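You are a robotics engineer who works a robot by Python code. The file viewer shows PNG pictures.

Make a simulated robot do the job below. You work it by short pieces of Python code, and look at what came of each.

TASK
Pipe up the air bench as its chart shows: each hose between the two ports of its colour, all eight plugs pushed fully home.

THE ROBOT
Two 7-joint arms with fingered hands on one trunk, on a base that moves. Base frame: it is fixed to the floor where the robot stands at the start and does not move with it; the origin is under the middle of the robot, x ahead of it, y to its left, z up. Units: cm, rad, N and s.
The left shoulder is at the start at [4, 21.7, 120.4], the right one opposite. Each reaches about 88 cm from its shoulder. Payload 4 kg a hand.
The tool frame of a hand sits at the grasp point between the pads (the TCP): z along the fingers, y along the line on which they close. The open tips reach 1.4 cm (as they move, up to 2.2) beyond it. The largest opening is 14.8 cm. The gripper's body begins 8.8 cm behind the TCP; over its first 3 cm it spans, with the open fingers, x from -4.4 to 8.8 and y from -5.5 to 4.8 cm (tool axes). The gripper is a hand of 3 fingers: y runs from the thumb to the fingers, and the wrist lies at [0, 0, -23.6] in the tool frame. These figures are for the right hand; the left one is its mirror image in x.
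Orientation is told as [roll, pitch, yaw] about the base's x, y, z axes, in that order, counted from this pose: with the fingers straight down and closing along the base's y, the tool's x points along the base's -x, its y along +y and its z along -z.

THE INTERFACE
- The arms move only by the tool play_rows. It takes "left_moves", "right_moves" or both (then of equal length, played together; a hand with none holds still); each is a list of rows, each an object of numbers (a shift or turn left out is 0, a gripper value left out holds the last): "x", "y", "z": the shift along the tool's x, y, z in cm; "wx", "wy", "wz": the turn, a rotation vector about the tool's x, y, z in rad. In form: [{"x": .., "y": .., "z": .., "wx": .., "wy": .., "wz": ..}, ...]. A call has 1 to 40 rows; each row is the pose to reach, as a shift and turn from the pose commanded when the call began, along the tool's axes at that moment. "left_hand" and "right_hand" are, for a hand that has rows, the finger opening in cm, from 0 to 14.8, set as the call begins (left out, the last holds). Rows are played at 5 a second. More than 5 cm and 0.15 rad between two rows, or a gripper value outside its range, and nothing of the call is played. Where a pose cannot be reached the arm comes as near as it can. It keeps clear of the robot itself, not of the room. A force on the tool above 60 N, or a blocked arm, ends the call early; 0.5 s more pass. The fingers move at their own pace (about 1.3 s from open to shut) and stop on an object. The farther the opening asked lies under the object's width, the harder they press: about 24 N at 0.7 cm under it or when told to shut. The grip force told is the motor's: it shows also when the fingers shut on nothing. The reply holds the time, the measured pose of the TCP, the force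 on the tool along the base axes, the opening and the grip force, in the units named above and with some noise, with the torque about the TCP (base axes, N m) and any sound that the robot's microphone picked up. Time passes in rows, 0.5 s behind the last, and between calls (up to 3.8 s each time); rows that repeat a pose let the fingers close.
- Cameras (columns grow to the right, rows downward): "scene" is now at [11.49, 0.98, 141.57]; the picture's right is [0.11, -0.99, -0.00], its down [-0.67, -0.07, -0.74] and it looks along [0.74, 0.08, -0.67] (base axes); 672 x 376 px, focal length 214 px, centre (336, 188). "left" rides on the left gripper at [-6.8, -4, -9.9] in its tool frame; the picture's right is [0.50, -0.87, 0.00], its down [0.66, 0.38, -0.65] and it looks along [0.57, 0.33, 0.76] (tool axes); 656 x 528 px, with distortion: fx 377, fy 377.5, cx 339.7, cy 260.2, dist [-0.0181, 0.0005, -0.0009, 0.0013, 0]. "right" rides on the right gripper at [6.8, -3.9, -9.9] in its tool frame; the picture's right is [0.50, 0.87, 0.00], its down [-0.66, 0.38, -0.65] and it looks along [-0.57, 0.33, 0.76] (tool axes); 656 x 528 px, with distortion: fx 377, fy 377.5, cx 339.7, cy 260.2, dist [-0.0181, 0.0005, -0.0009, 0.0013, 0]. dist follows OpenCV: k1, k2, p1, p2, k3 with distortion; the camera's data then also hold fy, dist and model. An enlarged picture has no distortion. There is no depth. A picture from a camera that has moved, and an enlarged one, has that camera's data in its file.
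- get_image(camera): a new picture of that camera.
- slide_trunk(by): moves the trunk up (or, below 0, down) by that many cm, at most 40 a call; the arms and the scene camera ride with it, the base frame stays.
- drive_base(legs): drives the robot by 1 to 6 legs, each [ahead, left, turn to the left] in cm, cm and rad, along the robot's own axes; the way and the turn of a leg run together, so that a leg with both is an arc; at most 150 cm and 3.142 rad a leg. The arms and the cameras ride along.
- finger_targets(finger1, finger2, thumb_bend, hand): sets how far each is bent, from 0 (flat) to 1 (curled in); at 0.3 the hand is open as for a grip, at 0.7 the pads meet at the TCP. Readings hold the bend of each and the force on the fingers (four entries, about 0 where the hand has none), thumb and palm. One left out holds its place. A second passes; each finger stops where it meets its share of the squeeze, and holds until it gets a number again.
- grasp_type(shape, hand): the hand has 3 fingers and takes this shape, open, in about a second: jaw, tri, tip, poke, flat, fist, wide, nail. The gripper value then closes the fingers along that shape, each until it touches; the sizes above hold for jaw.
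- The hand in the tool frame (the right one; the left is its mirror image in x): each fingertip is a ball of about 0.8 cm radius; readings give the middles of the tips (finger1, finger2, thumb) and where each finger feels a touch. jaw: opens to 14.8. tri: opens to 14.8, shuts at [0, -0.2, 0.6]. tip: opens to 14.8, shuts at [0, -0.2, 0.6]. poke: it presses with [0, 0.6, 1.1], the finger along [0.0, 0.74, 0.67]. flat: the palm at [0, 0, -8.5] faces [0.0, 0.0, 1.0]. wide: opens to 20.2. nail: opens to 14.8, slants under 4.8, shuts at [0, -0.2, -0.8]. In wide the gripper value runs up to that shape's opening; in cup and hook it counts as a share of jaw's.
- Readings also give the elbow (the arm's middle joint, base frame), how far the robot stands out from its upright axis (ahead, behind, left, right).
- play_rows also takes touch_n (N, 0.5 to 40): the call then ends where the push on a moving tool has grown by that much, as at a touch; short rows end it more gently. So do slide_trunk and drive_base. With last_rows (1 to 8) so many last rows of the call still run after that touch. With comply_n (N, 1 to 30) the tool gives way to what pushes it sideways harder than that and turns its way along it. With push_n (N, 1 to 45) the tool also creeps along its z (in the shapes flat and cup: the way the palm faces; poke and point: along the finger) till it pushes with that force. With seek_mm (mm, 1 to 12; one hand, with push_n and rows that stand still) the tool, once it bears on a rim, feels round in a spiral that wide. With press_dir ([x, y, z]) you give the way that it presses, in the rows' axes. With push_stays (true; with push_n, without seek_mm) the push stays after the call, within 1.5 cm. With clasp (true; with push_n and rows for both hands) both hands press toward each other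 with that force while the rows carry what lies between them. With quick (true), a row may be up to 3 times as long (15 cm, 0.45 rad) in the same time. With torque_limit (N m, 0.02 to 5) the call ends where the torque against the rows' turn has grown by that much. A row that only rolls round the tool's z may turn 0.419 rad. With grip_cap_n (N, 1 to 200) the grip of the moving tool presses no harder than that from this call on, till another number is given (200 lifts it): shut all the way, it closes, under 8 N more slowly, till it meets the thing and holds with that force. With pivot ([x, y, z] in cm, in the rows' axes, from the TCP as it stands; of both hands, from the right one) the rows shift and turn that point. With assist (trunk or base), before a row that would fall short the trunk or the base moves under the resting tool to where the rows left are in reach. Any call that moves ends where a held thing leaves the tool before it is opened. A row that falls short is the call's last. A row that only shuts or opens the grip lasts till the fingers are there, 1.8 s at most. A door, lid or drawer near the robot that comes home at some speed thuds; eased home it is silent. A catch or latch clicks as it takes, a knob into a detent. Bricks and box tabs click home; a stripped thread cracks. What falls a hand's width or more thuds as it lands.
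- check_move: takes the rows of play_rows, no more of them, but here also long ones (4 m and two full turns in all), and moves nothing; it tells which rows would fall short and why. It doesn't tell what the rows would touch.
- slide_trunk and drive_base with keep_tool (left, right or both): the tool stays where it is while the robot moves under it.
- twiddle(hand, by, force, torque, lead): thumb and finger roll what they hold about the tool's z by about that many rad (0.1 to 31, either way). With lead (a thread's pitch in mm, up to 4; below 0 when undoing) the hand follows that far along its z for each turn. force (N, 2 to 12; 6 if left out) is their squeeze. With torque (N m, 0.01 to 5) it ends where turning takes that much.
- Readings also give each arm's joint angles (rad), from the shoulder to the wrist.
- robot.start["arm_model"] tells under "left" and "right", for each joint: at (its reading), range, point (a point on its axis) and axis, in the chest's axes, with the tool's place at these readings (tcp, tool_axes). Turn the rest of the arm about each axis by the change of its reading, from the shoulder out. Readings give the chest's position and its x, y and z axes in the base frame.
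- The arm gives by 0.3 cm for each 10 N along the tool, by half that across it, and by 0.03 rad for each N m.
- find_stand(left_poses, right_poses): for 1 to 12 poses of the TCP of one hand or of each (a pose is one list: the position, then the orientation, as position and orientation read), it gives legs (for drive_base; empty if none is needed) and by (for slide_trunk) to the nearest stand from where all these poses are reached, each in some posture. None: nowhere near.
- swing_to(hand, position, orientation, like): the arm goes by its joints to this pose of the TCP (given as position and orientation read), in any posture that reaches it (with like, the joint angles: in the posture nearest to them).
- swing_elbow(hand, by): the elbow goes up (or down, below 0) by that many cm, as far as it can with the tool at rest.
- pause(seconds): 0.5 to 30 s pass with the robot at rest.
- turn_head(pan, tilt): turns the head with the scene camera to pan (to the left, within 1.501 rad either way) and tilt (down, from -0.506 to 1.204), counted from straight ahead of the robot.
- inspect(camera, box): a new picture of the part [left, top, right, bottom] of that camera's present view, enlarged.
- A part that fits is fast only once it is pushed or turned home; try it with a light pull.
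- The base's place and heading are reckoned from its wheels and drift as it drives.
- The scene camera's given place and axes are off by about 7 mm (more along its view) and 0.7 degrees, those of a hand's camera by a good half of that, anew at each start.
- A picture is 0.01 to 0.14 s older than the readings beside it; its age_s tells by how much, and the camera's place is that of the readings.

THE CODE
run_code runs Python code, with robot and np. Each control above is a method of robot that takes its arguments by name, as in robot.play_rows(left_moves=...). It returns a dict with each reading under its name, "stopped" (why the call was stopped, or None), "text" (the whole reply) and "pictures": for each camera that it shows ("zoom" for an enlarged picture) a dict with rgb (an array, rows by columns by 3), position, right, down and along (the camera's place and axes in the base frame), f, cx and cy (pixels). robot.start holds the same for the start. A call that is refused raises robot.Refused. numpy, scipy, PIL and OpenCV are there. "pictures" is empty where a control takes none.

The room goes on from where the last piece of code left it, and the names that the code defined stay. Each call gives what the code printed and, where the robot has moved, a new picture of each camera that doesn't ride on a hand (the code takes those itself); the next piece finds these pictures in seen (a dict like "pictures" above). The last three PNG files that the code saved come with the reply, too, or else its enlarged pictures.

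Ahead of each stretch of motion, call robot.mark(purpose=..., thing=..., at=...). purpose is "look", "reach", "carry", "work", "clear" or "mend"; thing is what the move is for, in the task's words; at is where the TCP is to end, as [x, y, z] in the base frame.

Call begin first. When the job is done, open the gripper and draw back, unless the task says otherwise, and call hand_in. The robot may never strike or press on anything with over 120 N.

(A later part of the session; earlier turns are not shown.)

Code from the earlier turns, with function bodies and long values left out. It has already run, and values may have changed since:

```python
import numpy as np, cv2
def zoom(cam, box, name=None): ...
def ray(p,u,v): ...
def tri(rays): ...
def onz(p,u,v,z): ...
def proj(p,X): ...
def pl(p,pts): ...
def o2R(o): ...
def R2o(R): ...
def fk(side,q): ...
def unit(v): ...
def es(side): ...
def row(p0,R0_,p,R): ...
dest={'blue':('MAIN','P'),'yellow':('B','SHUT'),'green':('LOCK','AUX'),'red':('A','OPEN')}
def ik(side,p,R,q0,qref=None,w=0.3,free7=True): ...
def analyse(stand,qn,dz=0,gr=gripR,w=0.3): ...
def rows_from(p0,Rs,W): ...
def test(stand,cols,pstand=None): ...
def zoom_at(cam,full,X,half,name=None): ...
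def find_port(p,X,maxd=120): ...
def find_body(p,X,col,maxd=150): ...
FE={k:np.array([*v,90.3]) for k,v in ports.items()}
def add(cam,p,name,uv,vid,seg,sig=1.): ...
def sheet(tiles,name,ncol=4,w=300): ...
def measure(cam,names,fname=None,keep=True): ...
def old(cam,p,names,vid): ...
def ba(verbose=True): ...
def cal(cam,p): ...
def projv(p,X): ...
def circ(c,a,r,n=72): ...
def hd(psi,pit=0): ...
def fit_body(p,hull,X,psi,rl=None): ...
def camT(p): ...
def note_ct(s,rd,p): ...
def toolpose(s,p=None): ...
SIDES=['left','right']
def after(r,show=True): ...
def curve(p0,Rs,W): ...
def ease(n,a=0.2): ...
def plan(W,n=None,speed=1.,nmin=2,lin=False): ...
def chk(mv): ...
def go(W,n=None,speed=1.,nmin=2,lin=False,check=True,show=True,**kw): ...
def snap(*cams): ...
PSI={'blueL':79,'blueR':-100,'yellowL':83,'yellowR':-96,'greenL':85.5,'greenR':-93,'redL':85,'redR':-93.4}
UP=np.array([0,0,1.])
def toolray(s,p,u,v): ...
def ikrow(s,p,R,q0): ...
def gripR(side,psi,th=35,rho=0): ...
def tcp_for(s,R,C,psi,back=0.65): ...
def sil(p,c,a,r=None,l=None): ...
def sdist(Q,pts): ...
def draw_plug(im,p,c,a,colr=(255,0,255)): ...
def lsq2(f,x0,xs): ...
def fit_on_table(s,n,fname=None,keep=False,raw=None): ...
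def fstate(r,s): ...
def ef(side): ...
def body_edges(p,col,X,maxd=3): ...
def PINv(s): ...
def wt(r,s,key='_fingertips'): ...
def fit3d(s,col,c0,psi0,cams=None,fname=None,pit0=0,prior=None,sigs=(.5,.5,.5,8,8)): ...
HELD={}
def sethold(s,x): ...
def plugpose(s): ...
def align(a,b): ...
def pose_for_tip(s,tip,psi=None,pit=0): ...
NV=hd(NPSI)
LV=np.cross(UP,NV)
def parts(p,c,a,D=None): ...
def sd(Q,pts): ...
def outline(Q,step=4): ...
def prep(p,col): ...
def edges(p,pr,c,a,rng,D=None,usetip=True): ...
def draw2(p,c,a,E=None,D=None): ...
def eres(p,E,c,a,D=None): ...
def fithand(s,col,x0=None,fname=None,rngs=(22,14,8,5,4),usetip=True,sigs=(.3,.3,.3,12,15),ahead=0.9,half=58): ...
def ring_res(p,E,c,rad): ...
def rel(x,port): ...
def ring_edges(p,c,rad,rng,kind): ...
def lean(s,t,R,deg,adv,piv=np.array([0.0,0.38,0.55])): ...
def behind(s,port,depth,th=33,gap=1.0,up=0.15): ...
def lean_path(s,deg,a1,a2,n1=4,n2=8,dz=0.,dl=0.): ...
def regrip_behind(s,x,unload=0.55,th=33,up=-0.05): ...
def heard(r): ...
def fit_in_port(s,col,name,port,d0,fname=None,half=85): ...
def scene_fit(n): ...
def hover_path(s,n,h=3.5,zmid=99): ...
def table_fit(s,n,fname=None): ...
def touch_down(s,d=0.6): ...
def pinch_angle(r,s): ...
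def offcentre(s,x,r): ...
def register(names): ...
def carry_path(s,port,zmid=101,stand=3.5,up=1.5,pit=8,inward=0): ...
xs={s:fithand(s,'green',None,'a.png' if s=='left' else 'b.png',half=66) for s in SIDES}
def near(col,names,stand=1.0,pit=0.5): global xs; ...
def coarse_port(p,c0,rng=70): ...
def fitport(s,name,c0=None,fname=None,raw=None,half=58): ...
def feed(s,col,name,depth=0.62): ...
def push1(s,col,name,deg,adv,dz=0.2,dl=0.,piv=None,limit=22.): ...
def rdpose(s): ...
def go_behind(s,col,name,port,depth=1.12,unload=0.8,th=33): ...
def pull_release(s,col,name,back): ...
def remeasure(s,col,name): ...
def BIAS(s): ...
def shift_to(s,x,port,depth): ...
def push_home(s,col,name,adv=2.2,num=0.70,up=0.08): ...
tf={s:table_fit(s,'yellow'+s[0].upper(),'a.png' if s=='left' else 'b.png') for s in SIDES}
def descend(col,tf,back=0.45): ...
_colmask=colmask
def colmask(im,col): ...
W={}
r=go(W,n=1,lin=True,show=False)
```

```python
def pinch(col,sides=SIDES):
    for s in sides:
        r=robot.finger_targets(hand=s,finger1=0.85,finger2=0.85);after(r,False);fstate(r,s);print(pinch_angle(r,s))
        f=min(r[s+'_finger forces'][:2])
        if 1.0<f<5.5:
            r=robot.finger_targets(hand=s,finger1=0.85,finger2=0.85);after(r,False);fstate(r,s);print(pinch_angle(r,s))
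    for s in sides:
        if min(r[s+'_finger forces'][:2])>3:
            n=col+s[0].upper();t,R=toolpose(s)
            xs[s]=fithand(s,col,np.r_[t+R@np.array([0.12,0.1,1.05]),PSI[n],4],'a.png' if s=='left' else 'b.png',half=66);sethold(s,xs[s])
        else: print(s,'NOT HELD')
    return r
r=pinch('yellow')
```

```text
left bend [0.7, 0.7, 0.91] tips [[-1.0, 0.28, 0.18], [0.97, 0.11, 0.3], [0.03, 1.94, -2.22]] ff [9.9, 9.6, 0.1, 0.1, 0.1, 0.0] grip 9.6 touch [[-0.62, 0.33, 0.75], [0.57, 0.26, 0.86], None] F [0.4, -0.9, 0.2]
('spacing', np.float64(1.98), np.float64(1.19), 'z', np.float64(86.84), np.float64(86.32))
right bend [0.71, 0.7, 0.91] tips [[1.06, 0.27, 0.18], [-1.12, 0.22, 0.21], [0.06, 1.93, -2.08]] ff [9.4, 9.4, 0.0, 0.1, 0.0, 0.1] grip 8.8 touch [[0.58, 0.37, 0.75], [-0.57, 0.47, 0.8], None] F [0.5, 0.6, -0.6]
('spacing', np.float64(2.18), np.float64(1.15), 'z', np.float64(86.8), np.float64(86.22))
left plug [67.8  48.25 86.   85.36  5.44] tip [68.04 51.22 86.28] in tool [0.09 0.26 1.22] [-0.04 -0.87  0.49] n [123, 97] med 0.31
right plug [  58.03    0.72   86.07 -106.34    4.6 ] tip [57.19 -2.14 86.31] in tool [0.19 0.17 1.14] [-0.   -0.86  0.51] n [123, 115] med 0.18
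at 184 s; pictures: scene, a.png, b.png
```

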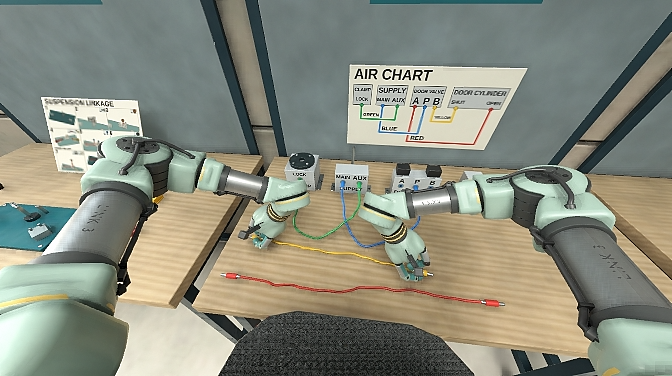

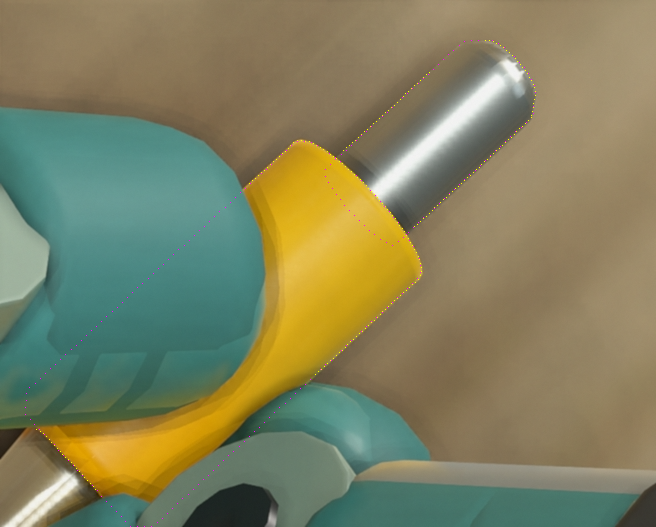

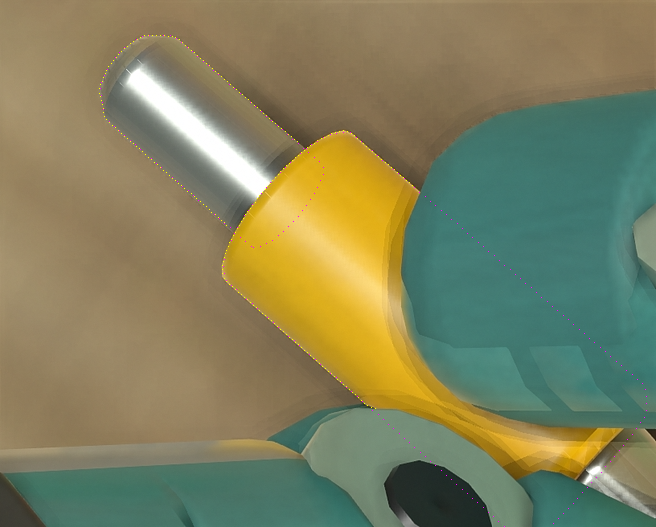

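```python
W={}
for s in SIDES:
    t,R=toolpose(s);sg=-1 if s=='left' else 1
    W[s]=[(t+UP*3+LV*sg*0.3,R),(t+UP*11+LV*sg*0.9-NV*(2.5 if s=='left' else 0),R)]
robot.mark(purpose='carry',thing='yellow hose',at=(FE['B']-NV*6+UP*3).round(1).tolist())
r=go(W,n=7,show=False);print(r['stopped'])
for s in SIDES: fstate(r,s)
if all(min(r[s+'_finger forces'][:2])>3 for s in SIDES):
    r=robot.drive_base(legs=[[0.3,-28,0]]);after(r);print(r['robot x, y, heading'])
    for s in SIDES: xs[s]=fithand(s,'yellow',None,'b.png' if s=='left' else 'c.png',half=66);sethold(s,xs[s])
    D=register(['A','B','redL','redR','OPEN','SHUT'])
    W={'left':carry_path('left','B',inward=-1),'right':carry_path('right','SHUT',inward=-3)}
    mv=plan(W,speed=.7);print(len(mv['left_moves']),chk(mv))
```

```text
None
left bend [0.7, 0.7, 0.9] tips [[-1.0, 0.28, 0.18], [0.97, 0.11, 0.3], [0.03, 1.94, -2.22]] ff [9.7, 9.7, 0.0, 0.0, 0.1, 0.1] grip 9.4 touch [[-0.6, 0.34, 0.83], [0.43, 0.33, 0.83], None] F [-0.5, -0.9, 0.3]
right bend [0.71, 0.71, 0.89] tips [[1.06, 0.27, 0.18], [-1.03, 0.09, 0.07], [0.06, 1.93, -2.08]] ff [10.0, 9.0, 0.0, 0.0, 0.0, 0.1] grip 9.9 touch [[0.54, 0.32, 0.66], [-0.5, 0.31, 0.38], None] F [-0.2, -0.2, -0.6]
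t 188.1 stopped None []
  left [63.34, 18.48, 98.36] [-0.614, -0.002, 3.021] F [0.1, 0.0, -0.2] q [1.85, 0.586, -2.033, 2.04, -2.436, 2.251, 2.119] ff [9.8, 9.6, 0.0, 0.0, 0.0, 0.0]
  right [56.32, -26.46, 98.08] [-0.61, 0.0, -0.292] F [0.0, -0.2, -0.6] q [1.731, 0.326, -1.866, 1.902, -2.328, 2.431, 2.398] ff [10.1, 9.1, 0.1, 0.1, 0.1, 0.0]
[17.19, -5.95, -0.077]
left plug [63.57 19.05 96.87 84.65 10.71] tip [63.84 21.97 97.43] in tool [0.24 0.33 1.56] [-0.03 -0.91  0.41] n [117, 102] med 0.85
right plug [  56.01  -26.95   97.   -108.04    9.92] tip [ 55.1  -29.75  97.52] in tool [0.14 0.15 1.2 ] [ 0.02 -0.91  0.42] n [124, 121] med 0.17
A [-0.01 -0.32]
B [-0.04 -0.31]
redL [ 0.15 -0.12]
redR [ 0.05 -0.33]
OPEN [-0.04 -0.31]
26 True
at 188 s; pictures: scene, b.png, c.png, a.png
```

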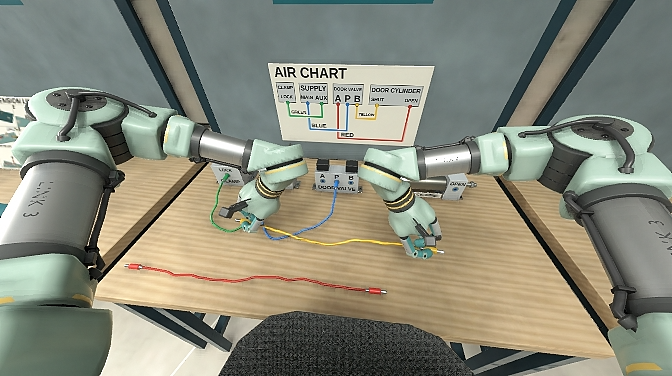

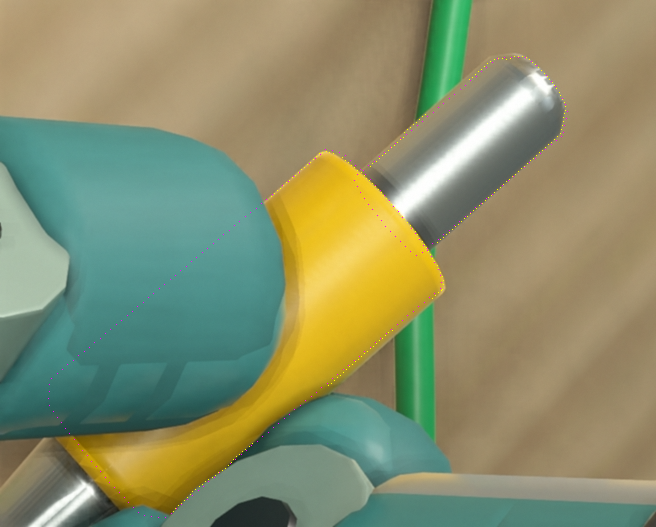

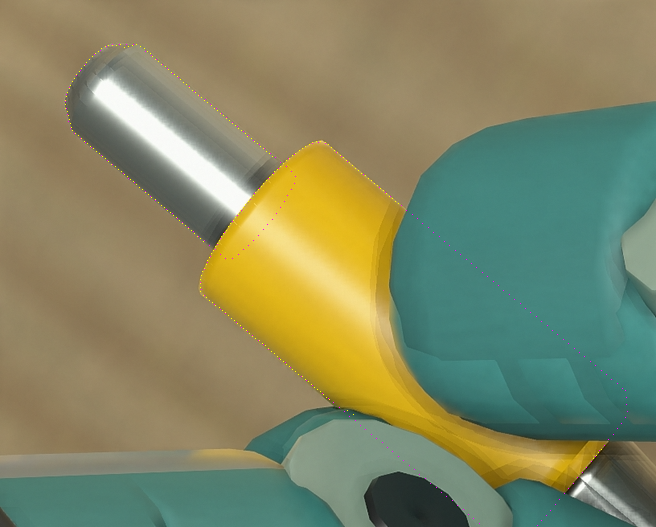

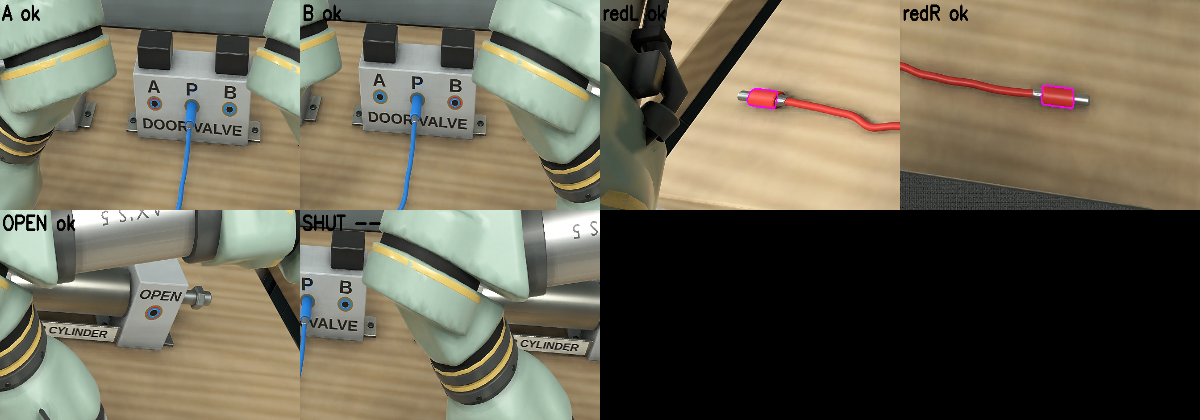

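```python
for n in FE: FE[n][1]-=0.3
HELD['left']=(np.array([0.09,0.24,1.22]),HELD['left'][1])
W={'left':carry_path('left','B',inward=-1,pit=10),'right':carry_path('right','SHUT',inward=-3,pit=10)}
W['right']=[(p-LV*k,R) for (p,R),k in zip(W['right'],(0,2,1.5))]
robot.mark(purpose='carry',thing='yellow hose',at=W['left'][-1][0].round(1).tolist())
r=go(W,speed=0.7)
for s in SIDES: fstate(r,s)
xs={s:fithand(s,'yellow',None,'a.png' if s=='left' else 'b.png',half=66) for s in SIDES}
PT={s:fitport(s,n) for s,n in zip(SIDES,dest['yellow'])}
for s in SIDES: print(rel(xs[s],PT[s]))
zoom('scene',[280,125,450,270],'c.png');None
```

```text
t 194.7 stopped None []
  left [80.57, -8.65, 92.5] [-0.603, -0.006, 1.473] F [0.1, -0.8, -0.7] q [1.632, 0.234, -1.925, 1.587, -2.546, 1.36, 1.178] ff [10.1, 9.9, 0.0, 0.0, 0.0, 0.0]
  right [79.45, -24.91, 92.66] [-0.615, 0.004, 1.518] F [0.0, -0.5, 0.0] q [1.658, 0.518, -1.965, 1.737, -2.559, 1.243, 1.117] ff [10.2, 9.5, 0.0, 0.0, 0.1, 0.0]
left bend [0.7, 0.7, 0.9] tips [[-1.0, 0.28, 0.18], [0.97, 0.11, 0.3], [0.03, 1.94, -2.22]] ff [10.1, 9.9, 0.0, 0.0, 0.0, 0.0] grip 10.5 touch [[-0.57, 0.29, 0.82], [0.51, 0.25, 0.81], None] F [0.1, -0.8, -0.7]
right bend [0.71, 0.71, 0.91] tips [[1.06, 0.27, 0.18], [-1.03, 0.09, 0.07], [0.06, 1.93, -2.08]] ff [10.2, 9.5, 0.0, 0.0, 0.1, 0.0] grip 10.0 touch [[0.64, 0.26, 0.7], [-0.45, 0.29, 0.56], None] F [0.0, -0.5, 0.0]
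left plug [80.91 -8.78 91.64 -5.56  8.88] tip [83.85 -9.07 92.1 ] in tool [0.02 0.23 1.09] [-0.   -0.9   0.43] n [104, 117] med 0.14
right plug [ 79.92 -25.14  91.77  -3.79  11.51] tip [ 82.85 -25.33  92.37] in tool [0.19 0.12 1.09] [ 0.01 -0.92  0.4 ] n [124, 124] med 0.22
left B [87.471, -9.499, 90.57] n [120, 120] med 0.54 score 60
right SHUT [86.458, -24.175, 90.329] n [120, 120] med 0.35 score 60
[-3.64  0.17  1.53 -1.46  8.88]
[-3.52 -1.41  2.04  0.31 11.51]
at 195 s; pictures: scene, a.png, b.png, c.png
```

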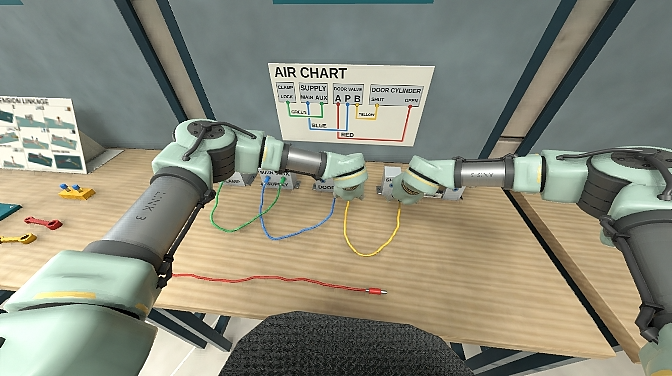

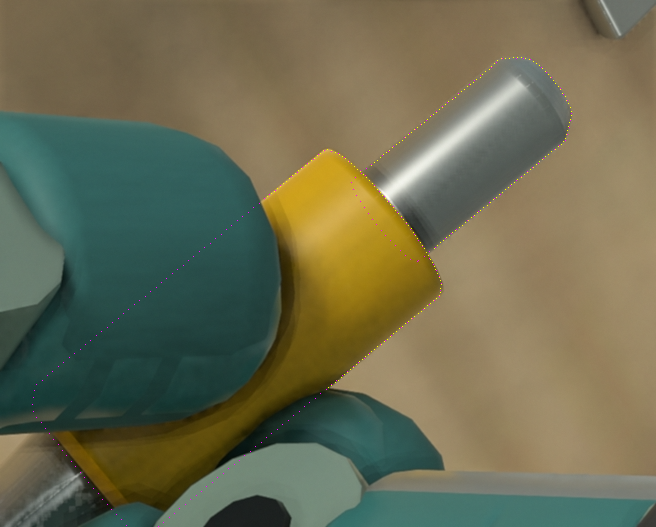

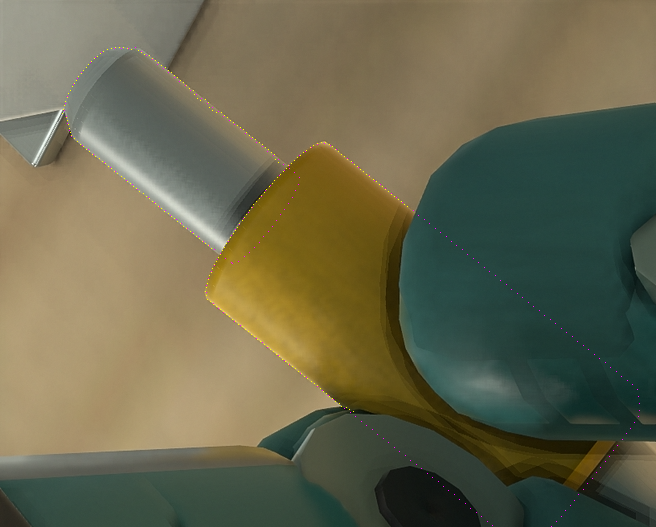

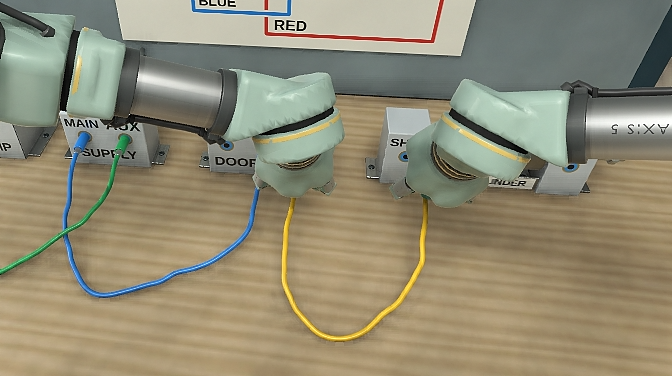

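```python
r=near('yellow',dict(zip(SIDES,dest['yellow'])),pit=-0.5)
snap('left');None
```

```text
None
left bend [0.7, 0.7, 0.88] tips [[-1.0, 0.28, 0.18], [0.97, 0.11, 0.3], [0.03, 1.94, -2.22]] ff [10.1, 9.9, 0.0, 0.1, 0.1, 0.1] grip 10.0 touch [[-0.6, 0.31, 0.87], [0.41, 0.33, 0.83], None] F [0.2, 0.0, -0.6]
left plug [83.5  -9.14 90.47 -4.59  0.08] tip [86.48 -9.38 90.48] in tool [0.02 0.23 1.09] [ 0.   -0.91  0.42] n [103, 113] med 0.21
left B [87.545, -9.406, 90.452] n [120, 120] med 0.77 score 60
   REL [-1.06 -0.05  0.03 -0.48  0.08] tilt 25.0
right bend [0.71, 0.71, 0.9] tips [[1.06, 0.27, 0.18], [-1.03, 0.09, 0.07], [0.06, 1.93, -2.08]] ff [10.1, 9.4, 0.0, 0.1, 0.0, 0.0] grip 9.9 touch [[0.6, 0.35, 0.67], [-0.43, 0.33, 0.56], None] F [1.3, -0.1, -0.4]
right plug [ 82.37 -23.81  90.32  -3.7   -0.12] tip [ 85.35 -24.    90.31] in tool [0.2  0.12 1.08] [ 0.01 -0.92  0.4 ] n [120, 121] med 0.33
right SHUT [86.407, -24.169, 90.271] n [120, 120] med 0.31 score 60
   REL [-1.06  0.09  0.04  0.4  -0.12] tilt 23.2
at 196 s; pictures: scene, a.png, b.png, left.png
```

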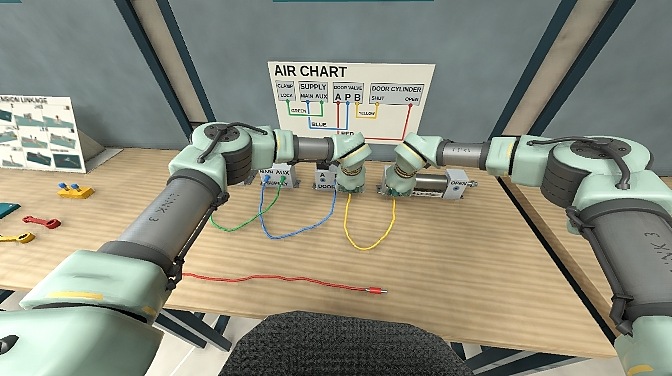

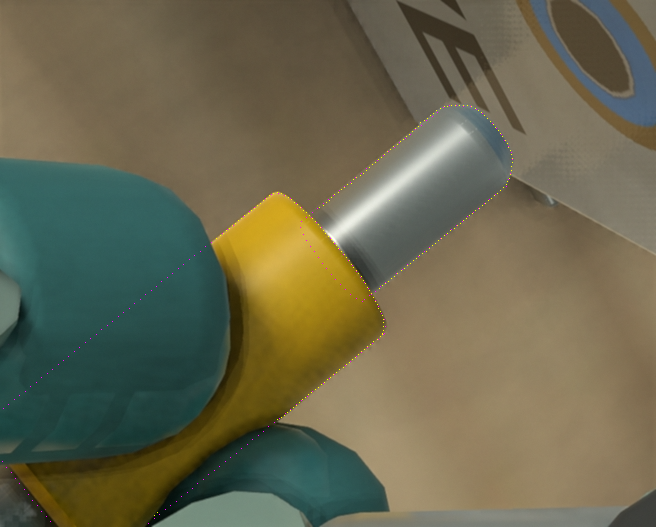

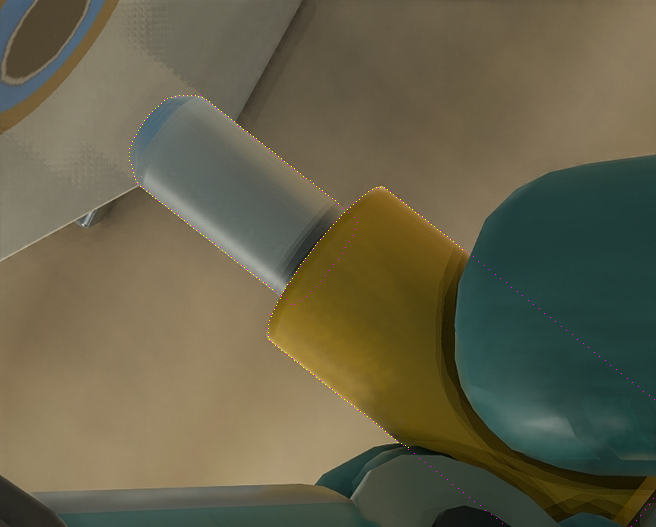

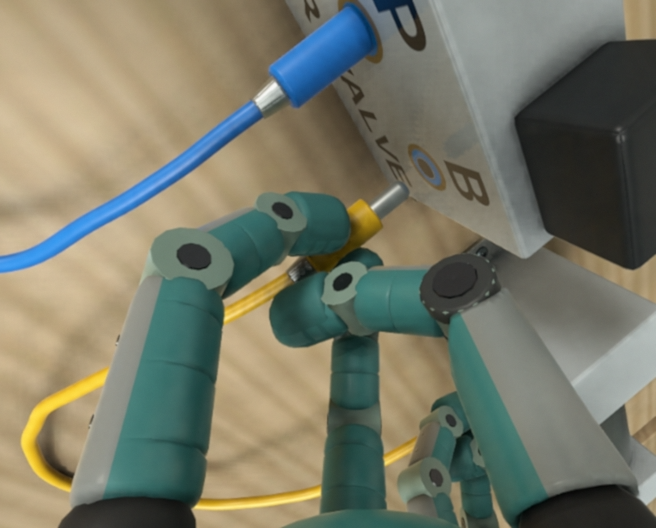

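```python
pB=PT['left'].copy();pS=PT['right'].copy()
r=feed('left','yellow','B')
```

```text
left bend [0.7, 0.7, 0.88] tips [[-1.14, 0.35, 0.29], [0.98, 0.25, 0.33], [0.03, 1.94, -2.22]] ff [10.0, 9.8, 0.0, 0.0, 0.0, 0.0] grip 10.1 touch [[-0.64, 0.42, 0.76], [0.54, 0.41, 0.75], None] F [-0.9, 0.6, 0.4]
stopped in row 7 (left hand): the force on the tool changed by as much as was asked; the commanded pose now lies on the row's line, as far along as the tool got
left B [87.684, -9.482, 90.371] n [73, 80] med 0.77 score 46
left plug [85.14 -9.21 90.37 -5.61  0.88] tip [88.12 -9.51 90.42] in tool [0.02 0.33 1.14] [ 0.02 -0.91  0.41] n [104, 0] med 0.22
   REL [ 0.44  0.01  0.04 -1.5   0.88]
at 199 s; pictures: scene, a.png
```

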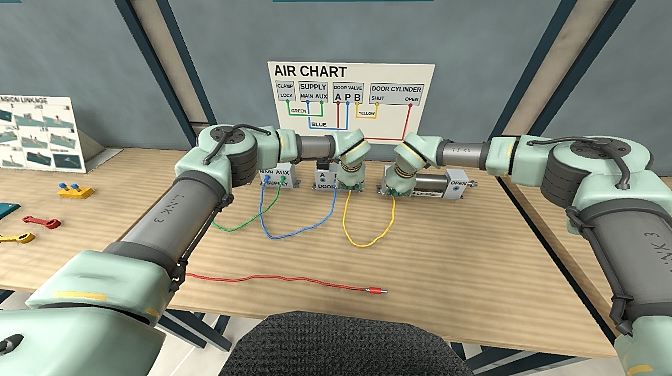

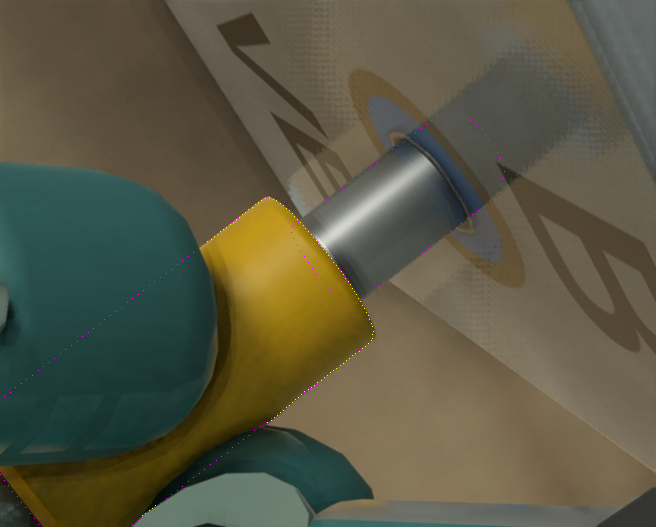

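```python
def stage1(s,col,name,port,deg,adv=1.75,dz=0.22,dl=0.):
    r=push1(s,col,name,deg,adv,dz=dz,dl=dl,limit=16.);d=rel(xs[s],PT[s])[0]
    if 0.85<d<1.4 and min(r[s+'_finger forces'][:2])>3 and not r['stopped']:
        r=go_behind(s,col,name,port,depth=min(d,1.1),unload=float(np.clip(-r[s+'_wrist_force'][0]*0.065,0.3,0.9)))
    return r
r=stage1('left','yellow','B',(pB+PT['left'])/2,9,dz=0.24)
```

```text
left bend [0.69, 0.69, 0.94] tips [[-1.15, 0.61, 0.33], [1.04, 0.66, 0.38], [0.03, 1.94, -2.22]] ff [11.9, 11.9, 0.0, 0.0, 0.0, 0.0] grip 11.6 touch [[-0.64, 0.98, 0.96], [0.46, 0.9, 0.89], None] F [-11.3, 0.7, -0.5]
None []
left B [87.608, -9.351, 90.5] n [66, 79] med 0.81 score 44
left plug [85.78 -9.23 90.37 -4.35  1.91] tip [88.76 -9.46 90.47] in tool [0.04 1.03 1.1 ] [ 0.   -0.85  0.52] n [94, 0] med 0.26
   REL [ 1.16 -0.02 -0.03 -0.25  1.91]
unloaded [0.2, 0.7, -2.5]
cam-read [ 0.   -0.07 -0.08]
left bend [0.64, 0.64, 0.9] tips [[-1.73, 0.97, 0.61], [1.71, 1.0, 0.66], [0.01, 1.92, -1.87]] ff [0.0, 0.1, 0.1, 0.1, 0.1, 0.0] grip 0.1 touch None F [0.5, -0.4, 0.4]
target [83.43 -9.14 91.18] cam [83.53 -9.36 90.96] read [83.51 -9.23 91.02]
left B [87.616, -9.54, 90.292] n [81, 81] med 0.46 score 45
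depth,yaw,pitch,dl,dz [ 1.11 -0.01  1.8   0.06  0.08] 192 0.11
at 206 s; pictures: scene, a.png
```

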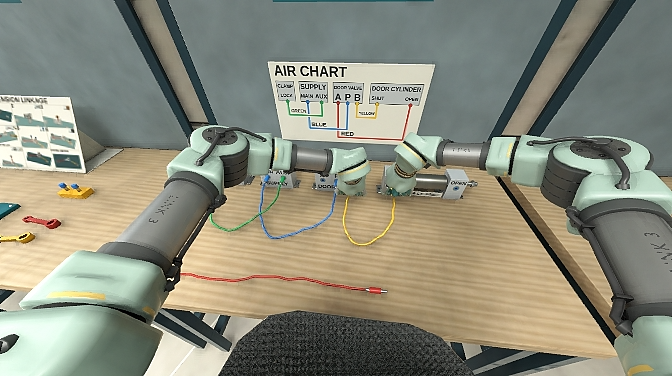

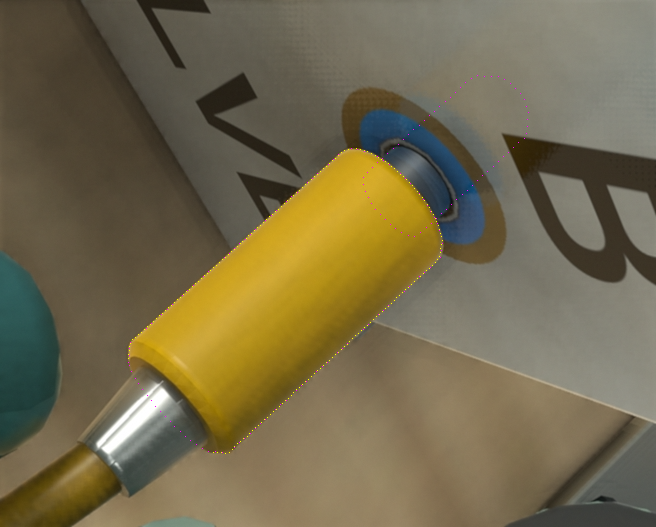

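```python
def finish(s,col,name):
    r=push_home(s,col,name,up=0.16)
    if heard(r):
        F=-r[s+'_wrist_force'][0];r=pull_release(s,col,name,float(np.clip(0.45+0.075*F,0.6,2.1)))
    return r
r=finish('left','yellow','B')
remeasure('right','yellow','SHUT')
```

```text
corr 0.12 0.17 gap 0.83
left bend [0.68, 0.68, 0.9] tips [[-0.97, 0.57, 0.71], [0.88, 0.52, 0.62], [-0.03, 1.92, -2.24]] ff [0.0, 0.0, 0.0, 0.0, 0.1, 0.1] grip 0.1 touch None F [-1.6, 0.7, -0.1]
left bend [0.66, 0.67, 0.88] tips [[-0.9, 1.16, 0.79], [0.92, 1.1, 0.71], [-0.02, 1.93, -1.92]] ff [10.3, 7.2, 0.1, 0.0, 0.0, 0.1] grip 8.1 touch [[-0.58, 0.77, 0.77], [0.44, 0.74, 0.76], None] F [-14.6, 4.0, 1.4]
None ['heard: snap'] [1.36 0.16 0.26] [[84.36, -8.25, 89.93], [84.24, -10.07, 90.03], [82.2, -8.98, 91.81]] [[84.66, -8.59, 90.16], [84.6, -9.61, 90.18], None]
pull [-0.3, 0.8, -5.7] None []
right plug [ 82.33 -23.93  90.32  -3.48   7.82] tip [ 85.28 -24.11  90.73] in tool [0.2  0.08 1.07] [ 0.01 -0.96  0.26] n [123, 130] med 0.32
right SHUT [86.311, -24.299, 90.258] n [120, 120] med 0.32 score 60
   REL [-1.04  0.11  0.47  0.62  7.82]
at 221 s; pictures: scene, a.png, c.png, b.png
```

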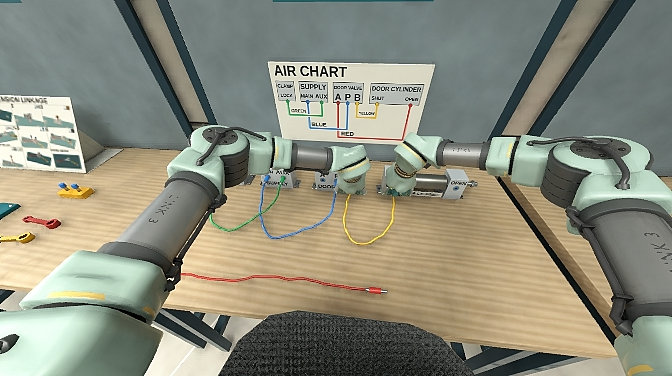

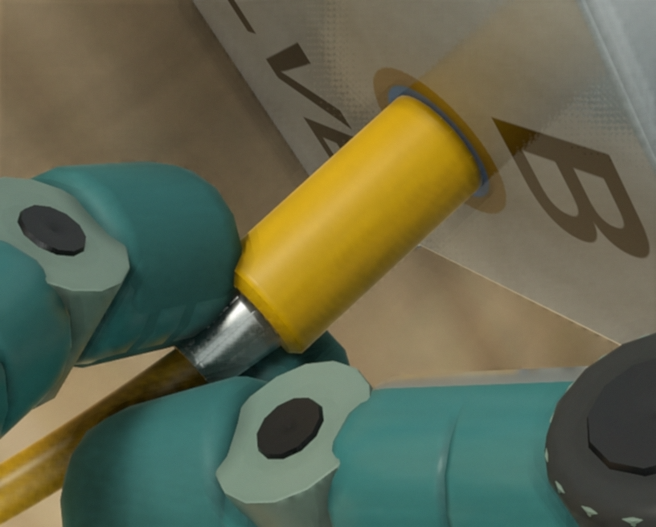

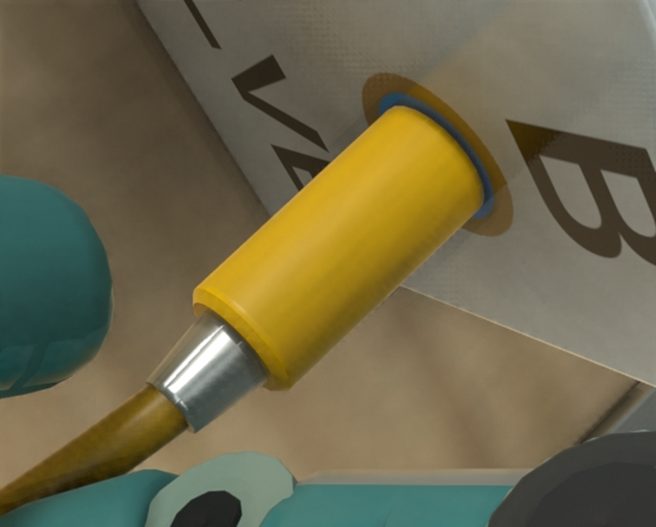

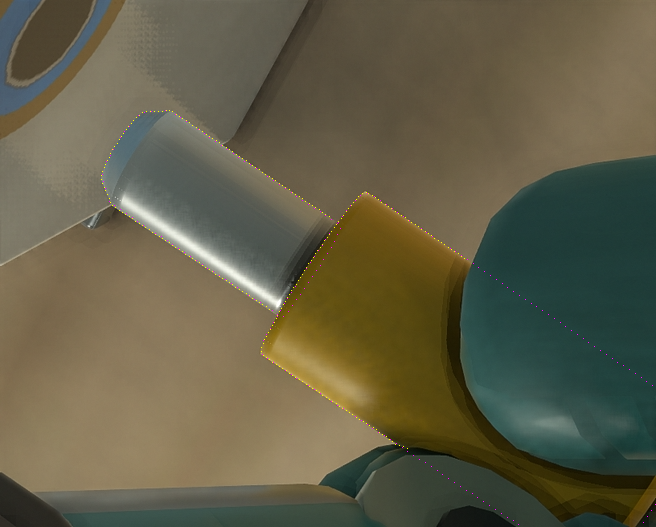

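```python
s='right';sethold(s,xs[s]);robot.mark(purpose='carry',thing='yellow plug to SHUT',at=pose_for_tip(s,PT[s]-NV*0.7,pit=2.5)[0].round(1).tolist())
r=go({s:[pose_for_tip(s,PT[s]+BIAS(s)-NV*0.75,pit=2.5)]},n=3,show=False);fstate(r,s)
remeasure('right','yellow','SHUT');print(np.degrees(np.arcsin(toolpose(s)[1][:,2]@NV)),r['time_s'])
```

```text
right bend [0.7, 0.71, 0.89] tips [[1.06, 0.27, 0.18], [-1.03, 0.09, 0.07], [-0.06, 1.91, -2.05]] ff [11.0, 10.5, 0.0, 0.0, 0.0, 0.0] grip 11.0 touch [[0.6, 0.35, 0.74], [-0.57, 0.33, 0.73], None] F [-0.2, 0.5, -0.3]
right plug [ 82.5  -23.96  90.21  -4.08   4.32] tip [ 85.48 -24.17  90.43] in tool [0.2  0.08 1.06] [ 0.01 -0.97  0.23] n [123, 132] med 0.33
right SHUT [86.233, -24.245, 90.312] n [120, 120] med 0.27 score 60
   REL [-0.76  0.02  0.12  0.03  4.32]
17.7556727298934 222.1
at 222 s; pictures: scene, b.png
```

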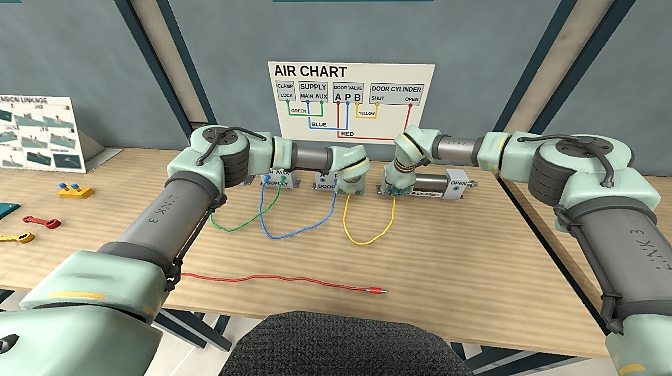

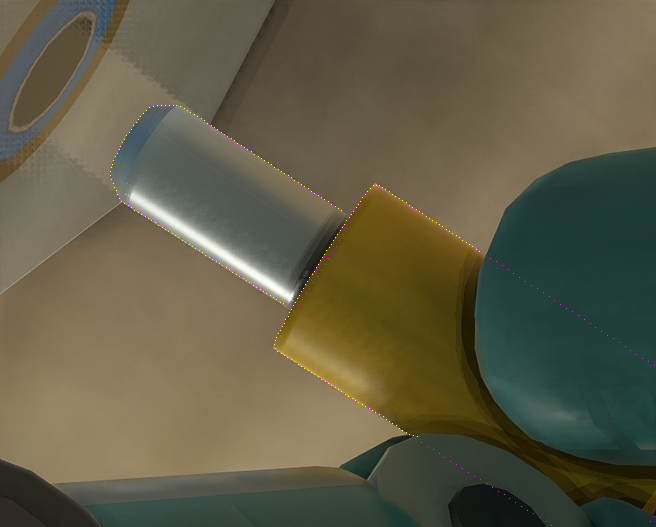

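```python
pS=(pS+PT['right'])/2
r=feed('right','yellow','SHUT')
```

```text
right bend [0.7, 0.71, 0.89] tips [[1.11, 0.28, 0.18], [-0.89, 0.12, 0.16], [-0.06, 1.91, -2.05]] ff [10.9, 10.4, 0.1, 0.0, 0.0, 0.0] grip 10.7 touch [[0.66, 0.44, 0.79], [-0.47, 0.28, 0.64], None] F [-0.8, 0.6, -0.3]
stopped in row 7 (right hand): the force on the tool changed by as much as was asked; the commanded pose now lies on the row's line, as far along as the tool got
right SHUT [86.443, -24.187, 90.158] n [41, 61] med 0.21 score 40
right plug [ 83.84 -24.11  90.13  -4.1    4.49] tip [ 86.81 -24.32  90.37] in tool [0.21 0.18 1.07] [ 0.01 -0.97  0.23] n [121, 0] med 0.09
   REL [ 0.38 -0.11  0.21  0.    4.49]
at 225 s; pictures: scene, a.png
```

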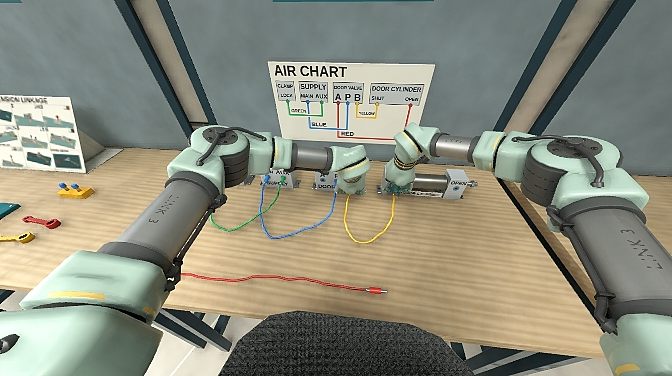

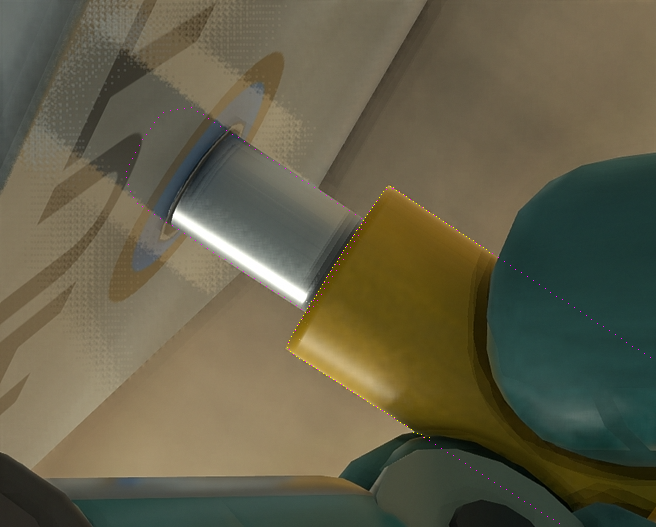

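```python
r=stage1('right','yellow','SHUT',(2*pS+PT['right'])/3,9,adv=1.8,dz=0.38)
```

```text
right bend [0.69, 0.7, 0.89] tips [[0.96, 0.81, 0.29], [-1.07, 0.53, 0.17], [-0.06, 1.91, -2.05]] ff [12.0, 11.4, 0.0, 0.0, 0.0, 0.0] grip 12.0 touch [[0.45, 0.97, 0.76], [-0.66, 0.83, 0.85], None] F [-10.5, -0.3, 0.7]
None []
right SHUT [86.511, -24.345, 90.258] n [3, 63] med 0.16 score 38
right plug [ 84.63 -24.2   90.22  -4.93   2.2 ] tip [ 87.61 -24.45  90.33] in tool [0.16 0.94 1.13] [ 0.02 -0.91  0.41] n [81, 0] med 0.19
   REL [ 1.1  -0.03  0.08 -0.82  2.2 ]
unloaded [-2.8, 1.2, -1.5]
cam-read [-0.03  0.06 -0.01]
right bend [0.64, 0.64, 0.9] tips [[1.77, 0.93, 0.63], [-1.62, 0.98, 0.61], [-0.06, 1.88, -1.69]] ff [0.0, 0.0, 0.1, 0.0, 0.1, 0.0] grip 0.1 touch None F [0.0, 0.3, -0.9]
target [ 82.18 -23.9   91.02] cam [ 82.15 -23.75  91.15] read [ 82.21 -23.75  91.05]
right SHUT [86.383, -24.258, 90.358] n [88, 87] med 0.38 score 44
depth,yaw,pitch,dl,dz [ 1.06 -0.45  0.73 -0.07  0.12] 199 0.07
at 231 s; pictures: scene, a.png
```

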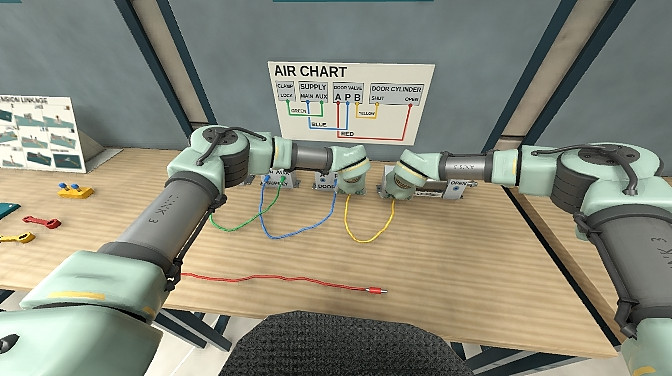

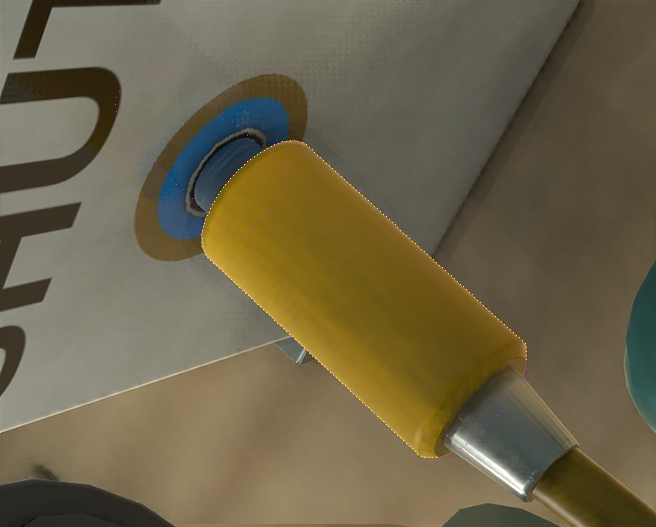

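```python
def pull_release(s,col,name,back):
    t,R=toolpose(s);robot.mark(purpose='work',thing=f'light pull on the {col} plug in {name}',at=(t-NV*back*.6).round(1).tolist())
    r=go({s:[(t-NV*back-UP*0.3,R)]},n=3,lin=True,show=False);print('pull',r[s+'_wrist_force'],r['stopped'],heard(r),r['time_s'])
    robot.mark(purpose='clear',thing=f'{col} plug in {name}',at=toolpose(s)[0].round(1).tolist())
    r=robot.finger_targets(hand=s,finger1=0.635,finger2=0.635);after(r,False)
    full=cal(s,robot.get_image(camera=s)['pictures'][s]);zoom_at(s,full,PT[s]-NV*1.5,90,'c.png');return r
r=finish('right','yellow','SHUT')
sheet([scene_fit('redR')],'b.png',1,560)
```

```text
corr -0.2 0.09 gap 0.95
right bend [0.68, 0.68, 0.91] tips [[0.98, 0.5, 0.77], [-0.98, 0.48, 0.74], [0.01, 2.01, -2.3]] ff [0.1, 0.0, 0.0, 0.1, 0.0, 0.1] grip 0.1 touch None F [-1.6, -1.1, 0.2]
right bend [0.67, 0.66, 0.93] tips [[0.9, 1.02, 0.83], [-0.95, 1.19, 0.76], [-0.06, 1.99, -2.09]] ff [6.9, 8.5, 0.0, 0.0, 0.0, 0.0] grip 7.7 touch [[0.5, 0.65, 0.82], [-0.67, 0.77, 0.87], None] F [-14.3, 1.6, 3.0]
None ['heard: snap'] [ 1.48 -0.13  0.04] [[83.1, -24.76, 89.94], [83.05, -22.9, 89.91], [80.78, -23.64, 91.88]] [[83.43, -24.38, 90.15], [83.44, -23.21, 90.05], None]
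pull [-2.8, 2.9, -4.8] None [] 236.2
redR scene [ 51.18 -14.79 -94.27] was [ 51.12 -14.81] -93.86481123358632
at 237 s; pictures: scene, a.png, c.png, b.png
```

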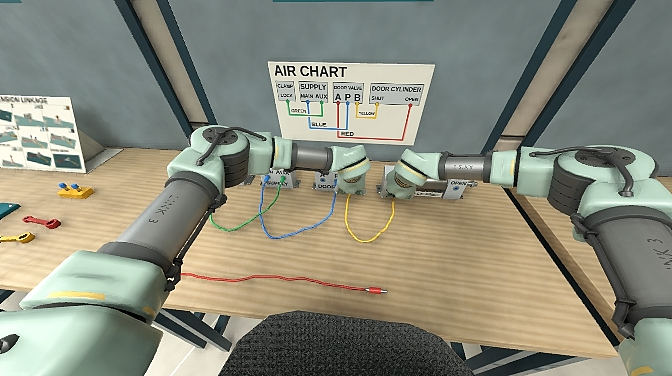

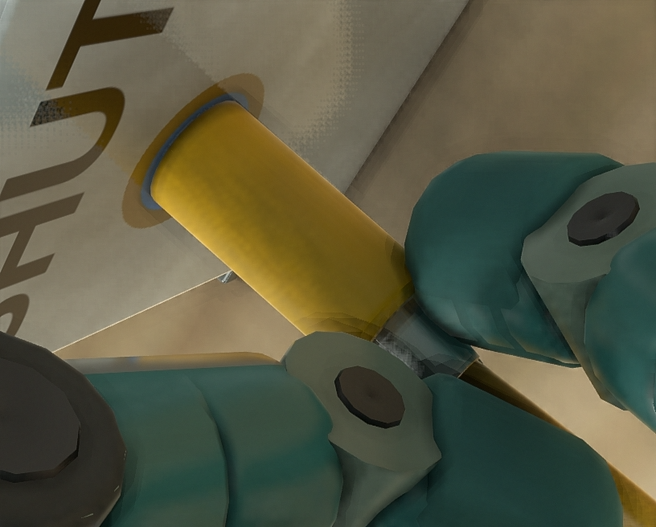

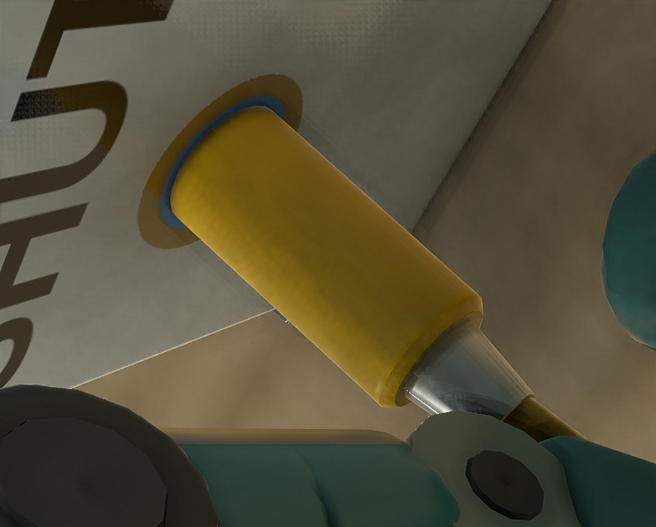

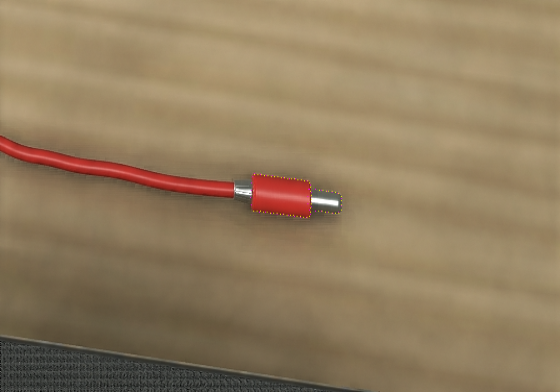

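```python
FE['redL'][:2]=[56.1,51.2]
W={s:hover_path(s,'red'+s[0].upper(),h=2.6,zmid=99) for s in SIDES}
test_={s+'_moves':rows_from(*toolpose(s),W[s]+[(W[s][-1][0]-UP*2.6,W[s][-1][1]),(W[s][-1][0]+UP*9,W[s][-1][1])]) for s in SIDES}
print(chk(test_))
if chk(test_):
    robot.mark(purpose='reach',thing='red hose plugs',at=W['left'][-1][0].round(1).tolist())
    r=go(W,speed=0.85)
    tf={s:table_fit(s,'red'+s[0].upper(),'a.png' if s=='left' else 'b.png') for s in SIDES}
    for s in SIDES: fstate(r,s)
```

```text
True
t 243.7 stopped None []
  left [56.07, 51.15, 88.95] [-0.608, -0.004, 3.064] F [-0.8, 0.1, 0.8] q [1.861, 1.456, -2.272, 2.009, -2.829, 1.885, 1.651] ff [0.1, 0.1, 0.0, 0.0, 0.1, 0.1]
  right [51.19, -14.67, 89.33] [-0.613, 0.005, -0.077] F [-0.3, 1.0, -0.3] q [1.541, -0.007, -1.899, 1.888, -2.37, 2.342, 2.615] ff [0.0, 0.0, 0.0, 0.0, 0.0, 0.0]
redL hand [56.1  51.35 85.48] was [56.1 51.2 85.7] [133, 82] 0.18
redR hand [ 50.9  -14.69 -93.94] was [ 51.18 -14.79 -94.27] [130, 90] 0.29
left bend [0.63, 0.63, 0.88] tips [[-1.81, 1.01, 0.6], [1.74, 1.07, 0.58], [0.02, 1.87, -1.77]] ff [0.1, 0.1, 0.0, 0.0, 0.1, 0.1] grip 0.1 touch None F [-0.8, 0.1, 0.8]
right bend [0.63, 0.63, 0.89] tips [[1.77, 1.21, 0.6], [-1.8, 1.0, 0.53], [0.01, 1.9, -1.79]] ff [0.0, 0.0, 0.0, 0.0, 0.0, 0.0] grip 0.1 touch None F [-0.3, 1.0, -0.3]
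at 244 s; pictures: scene, a.png, b.png
```

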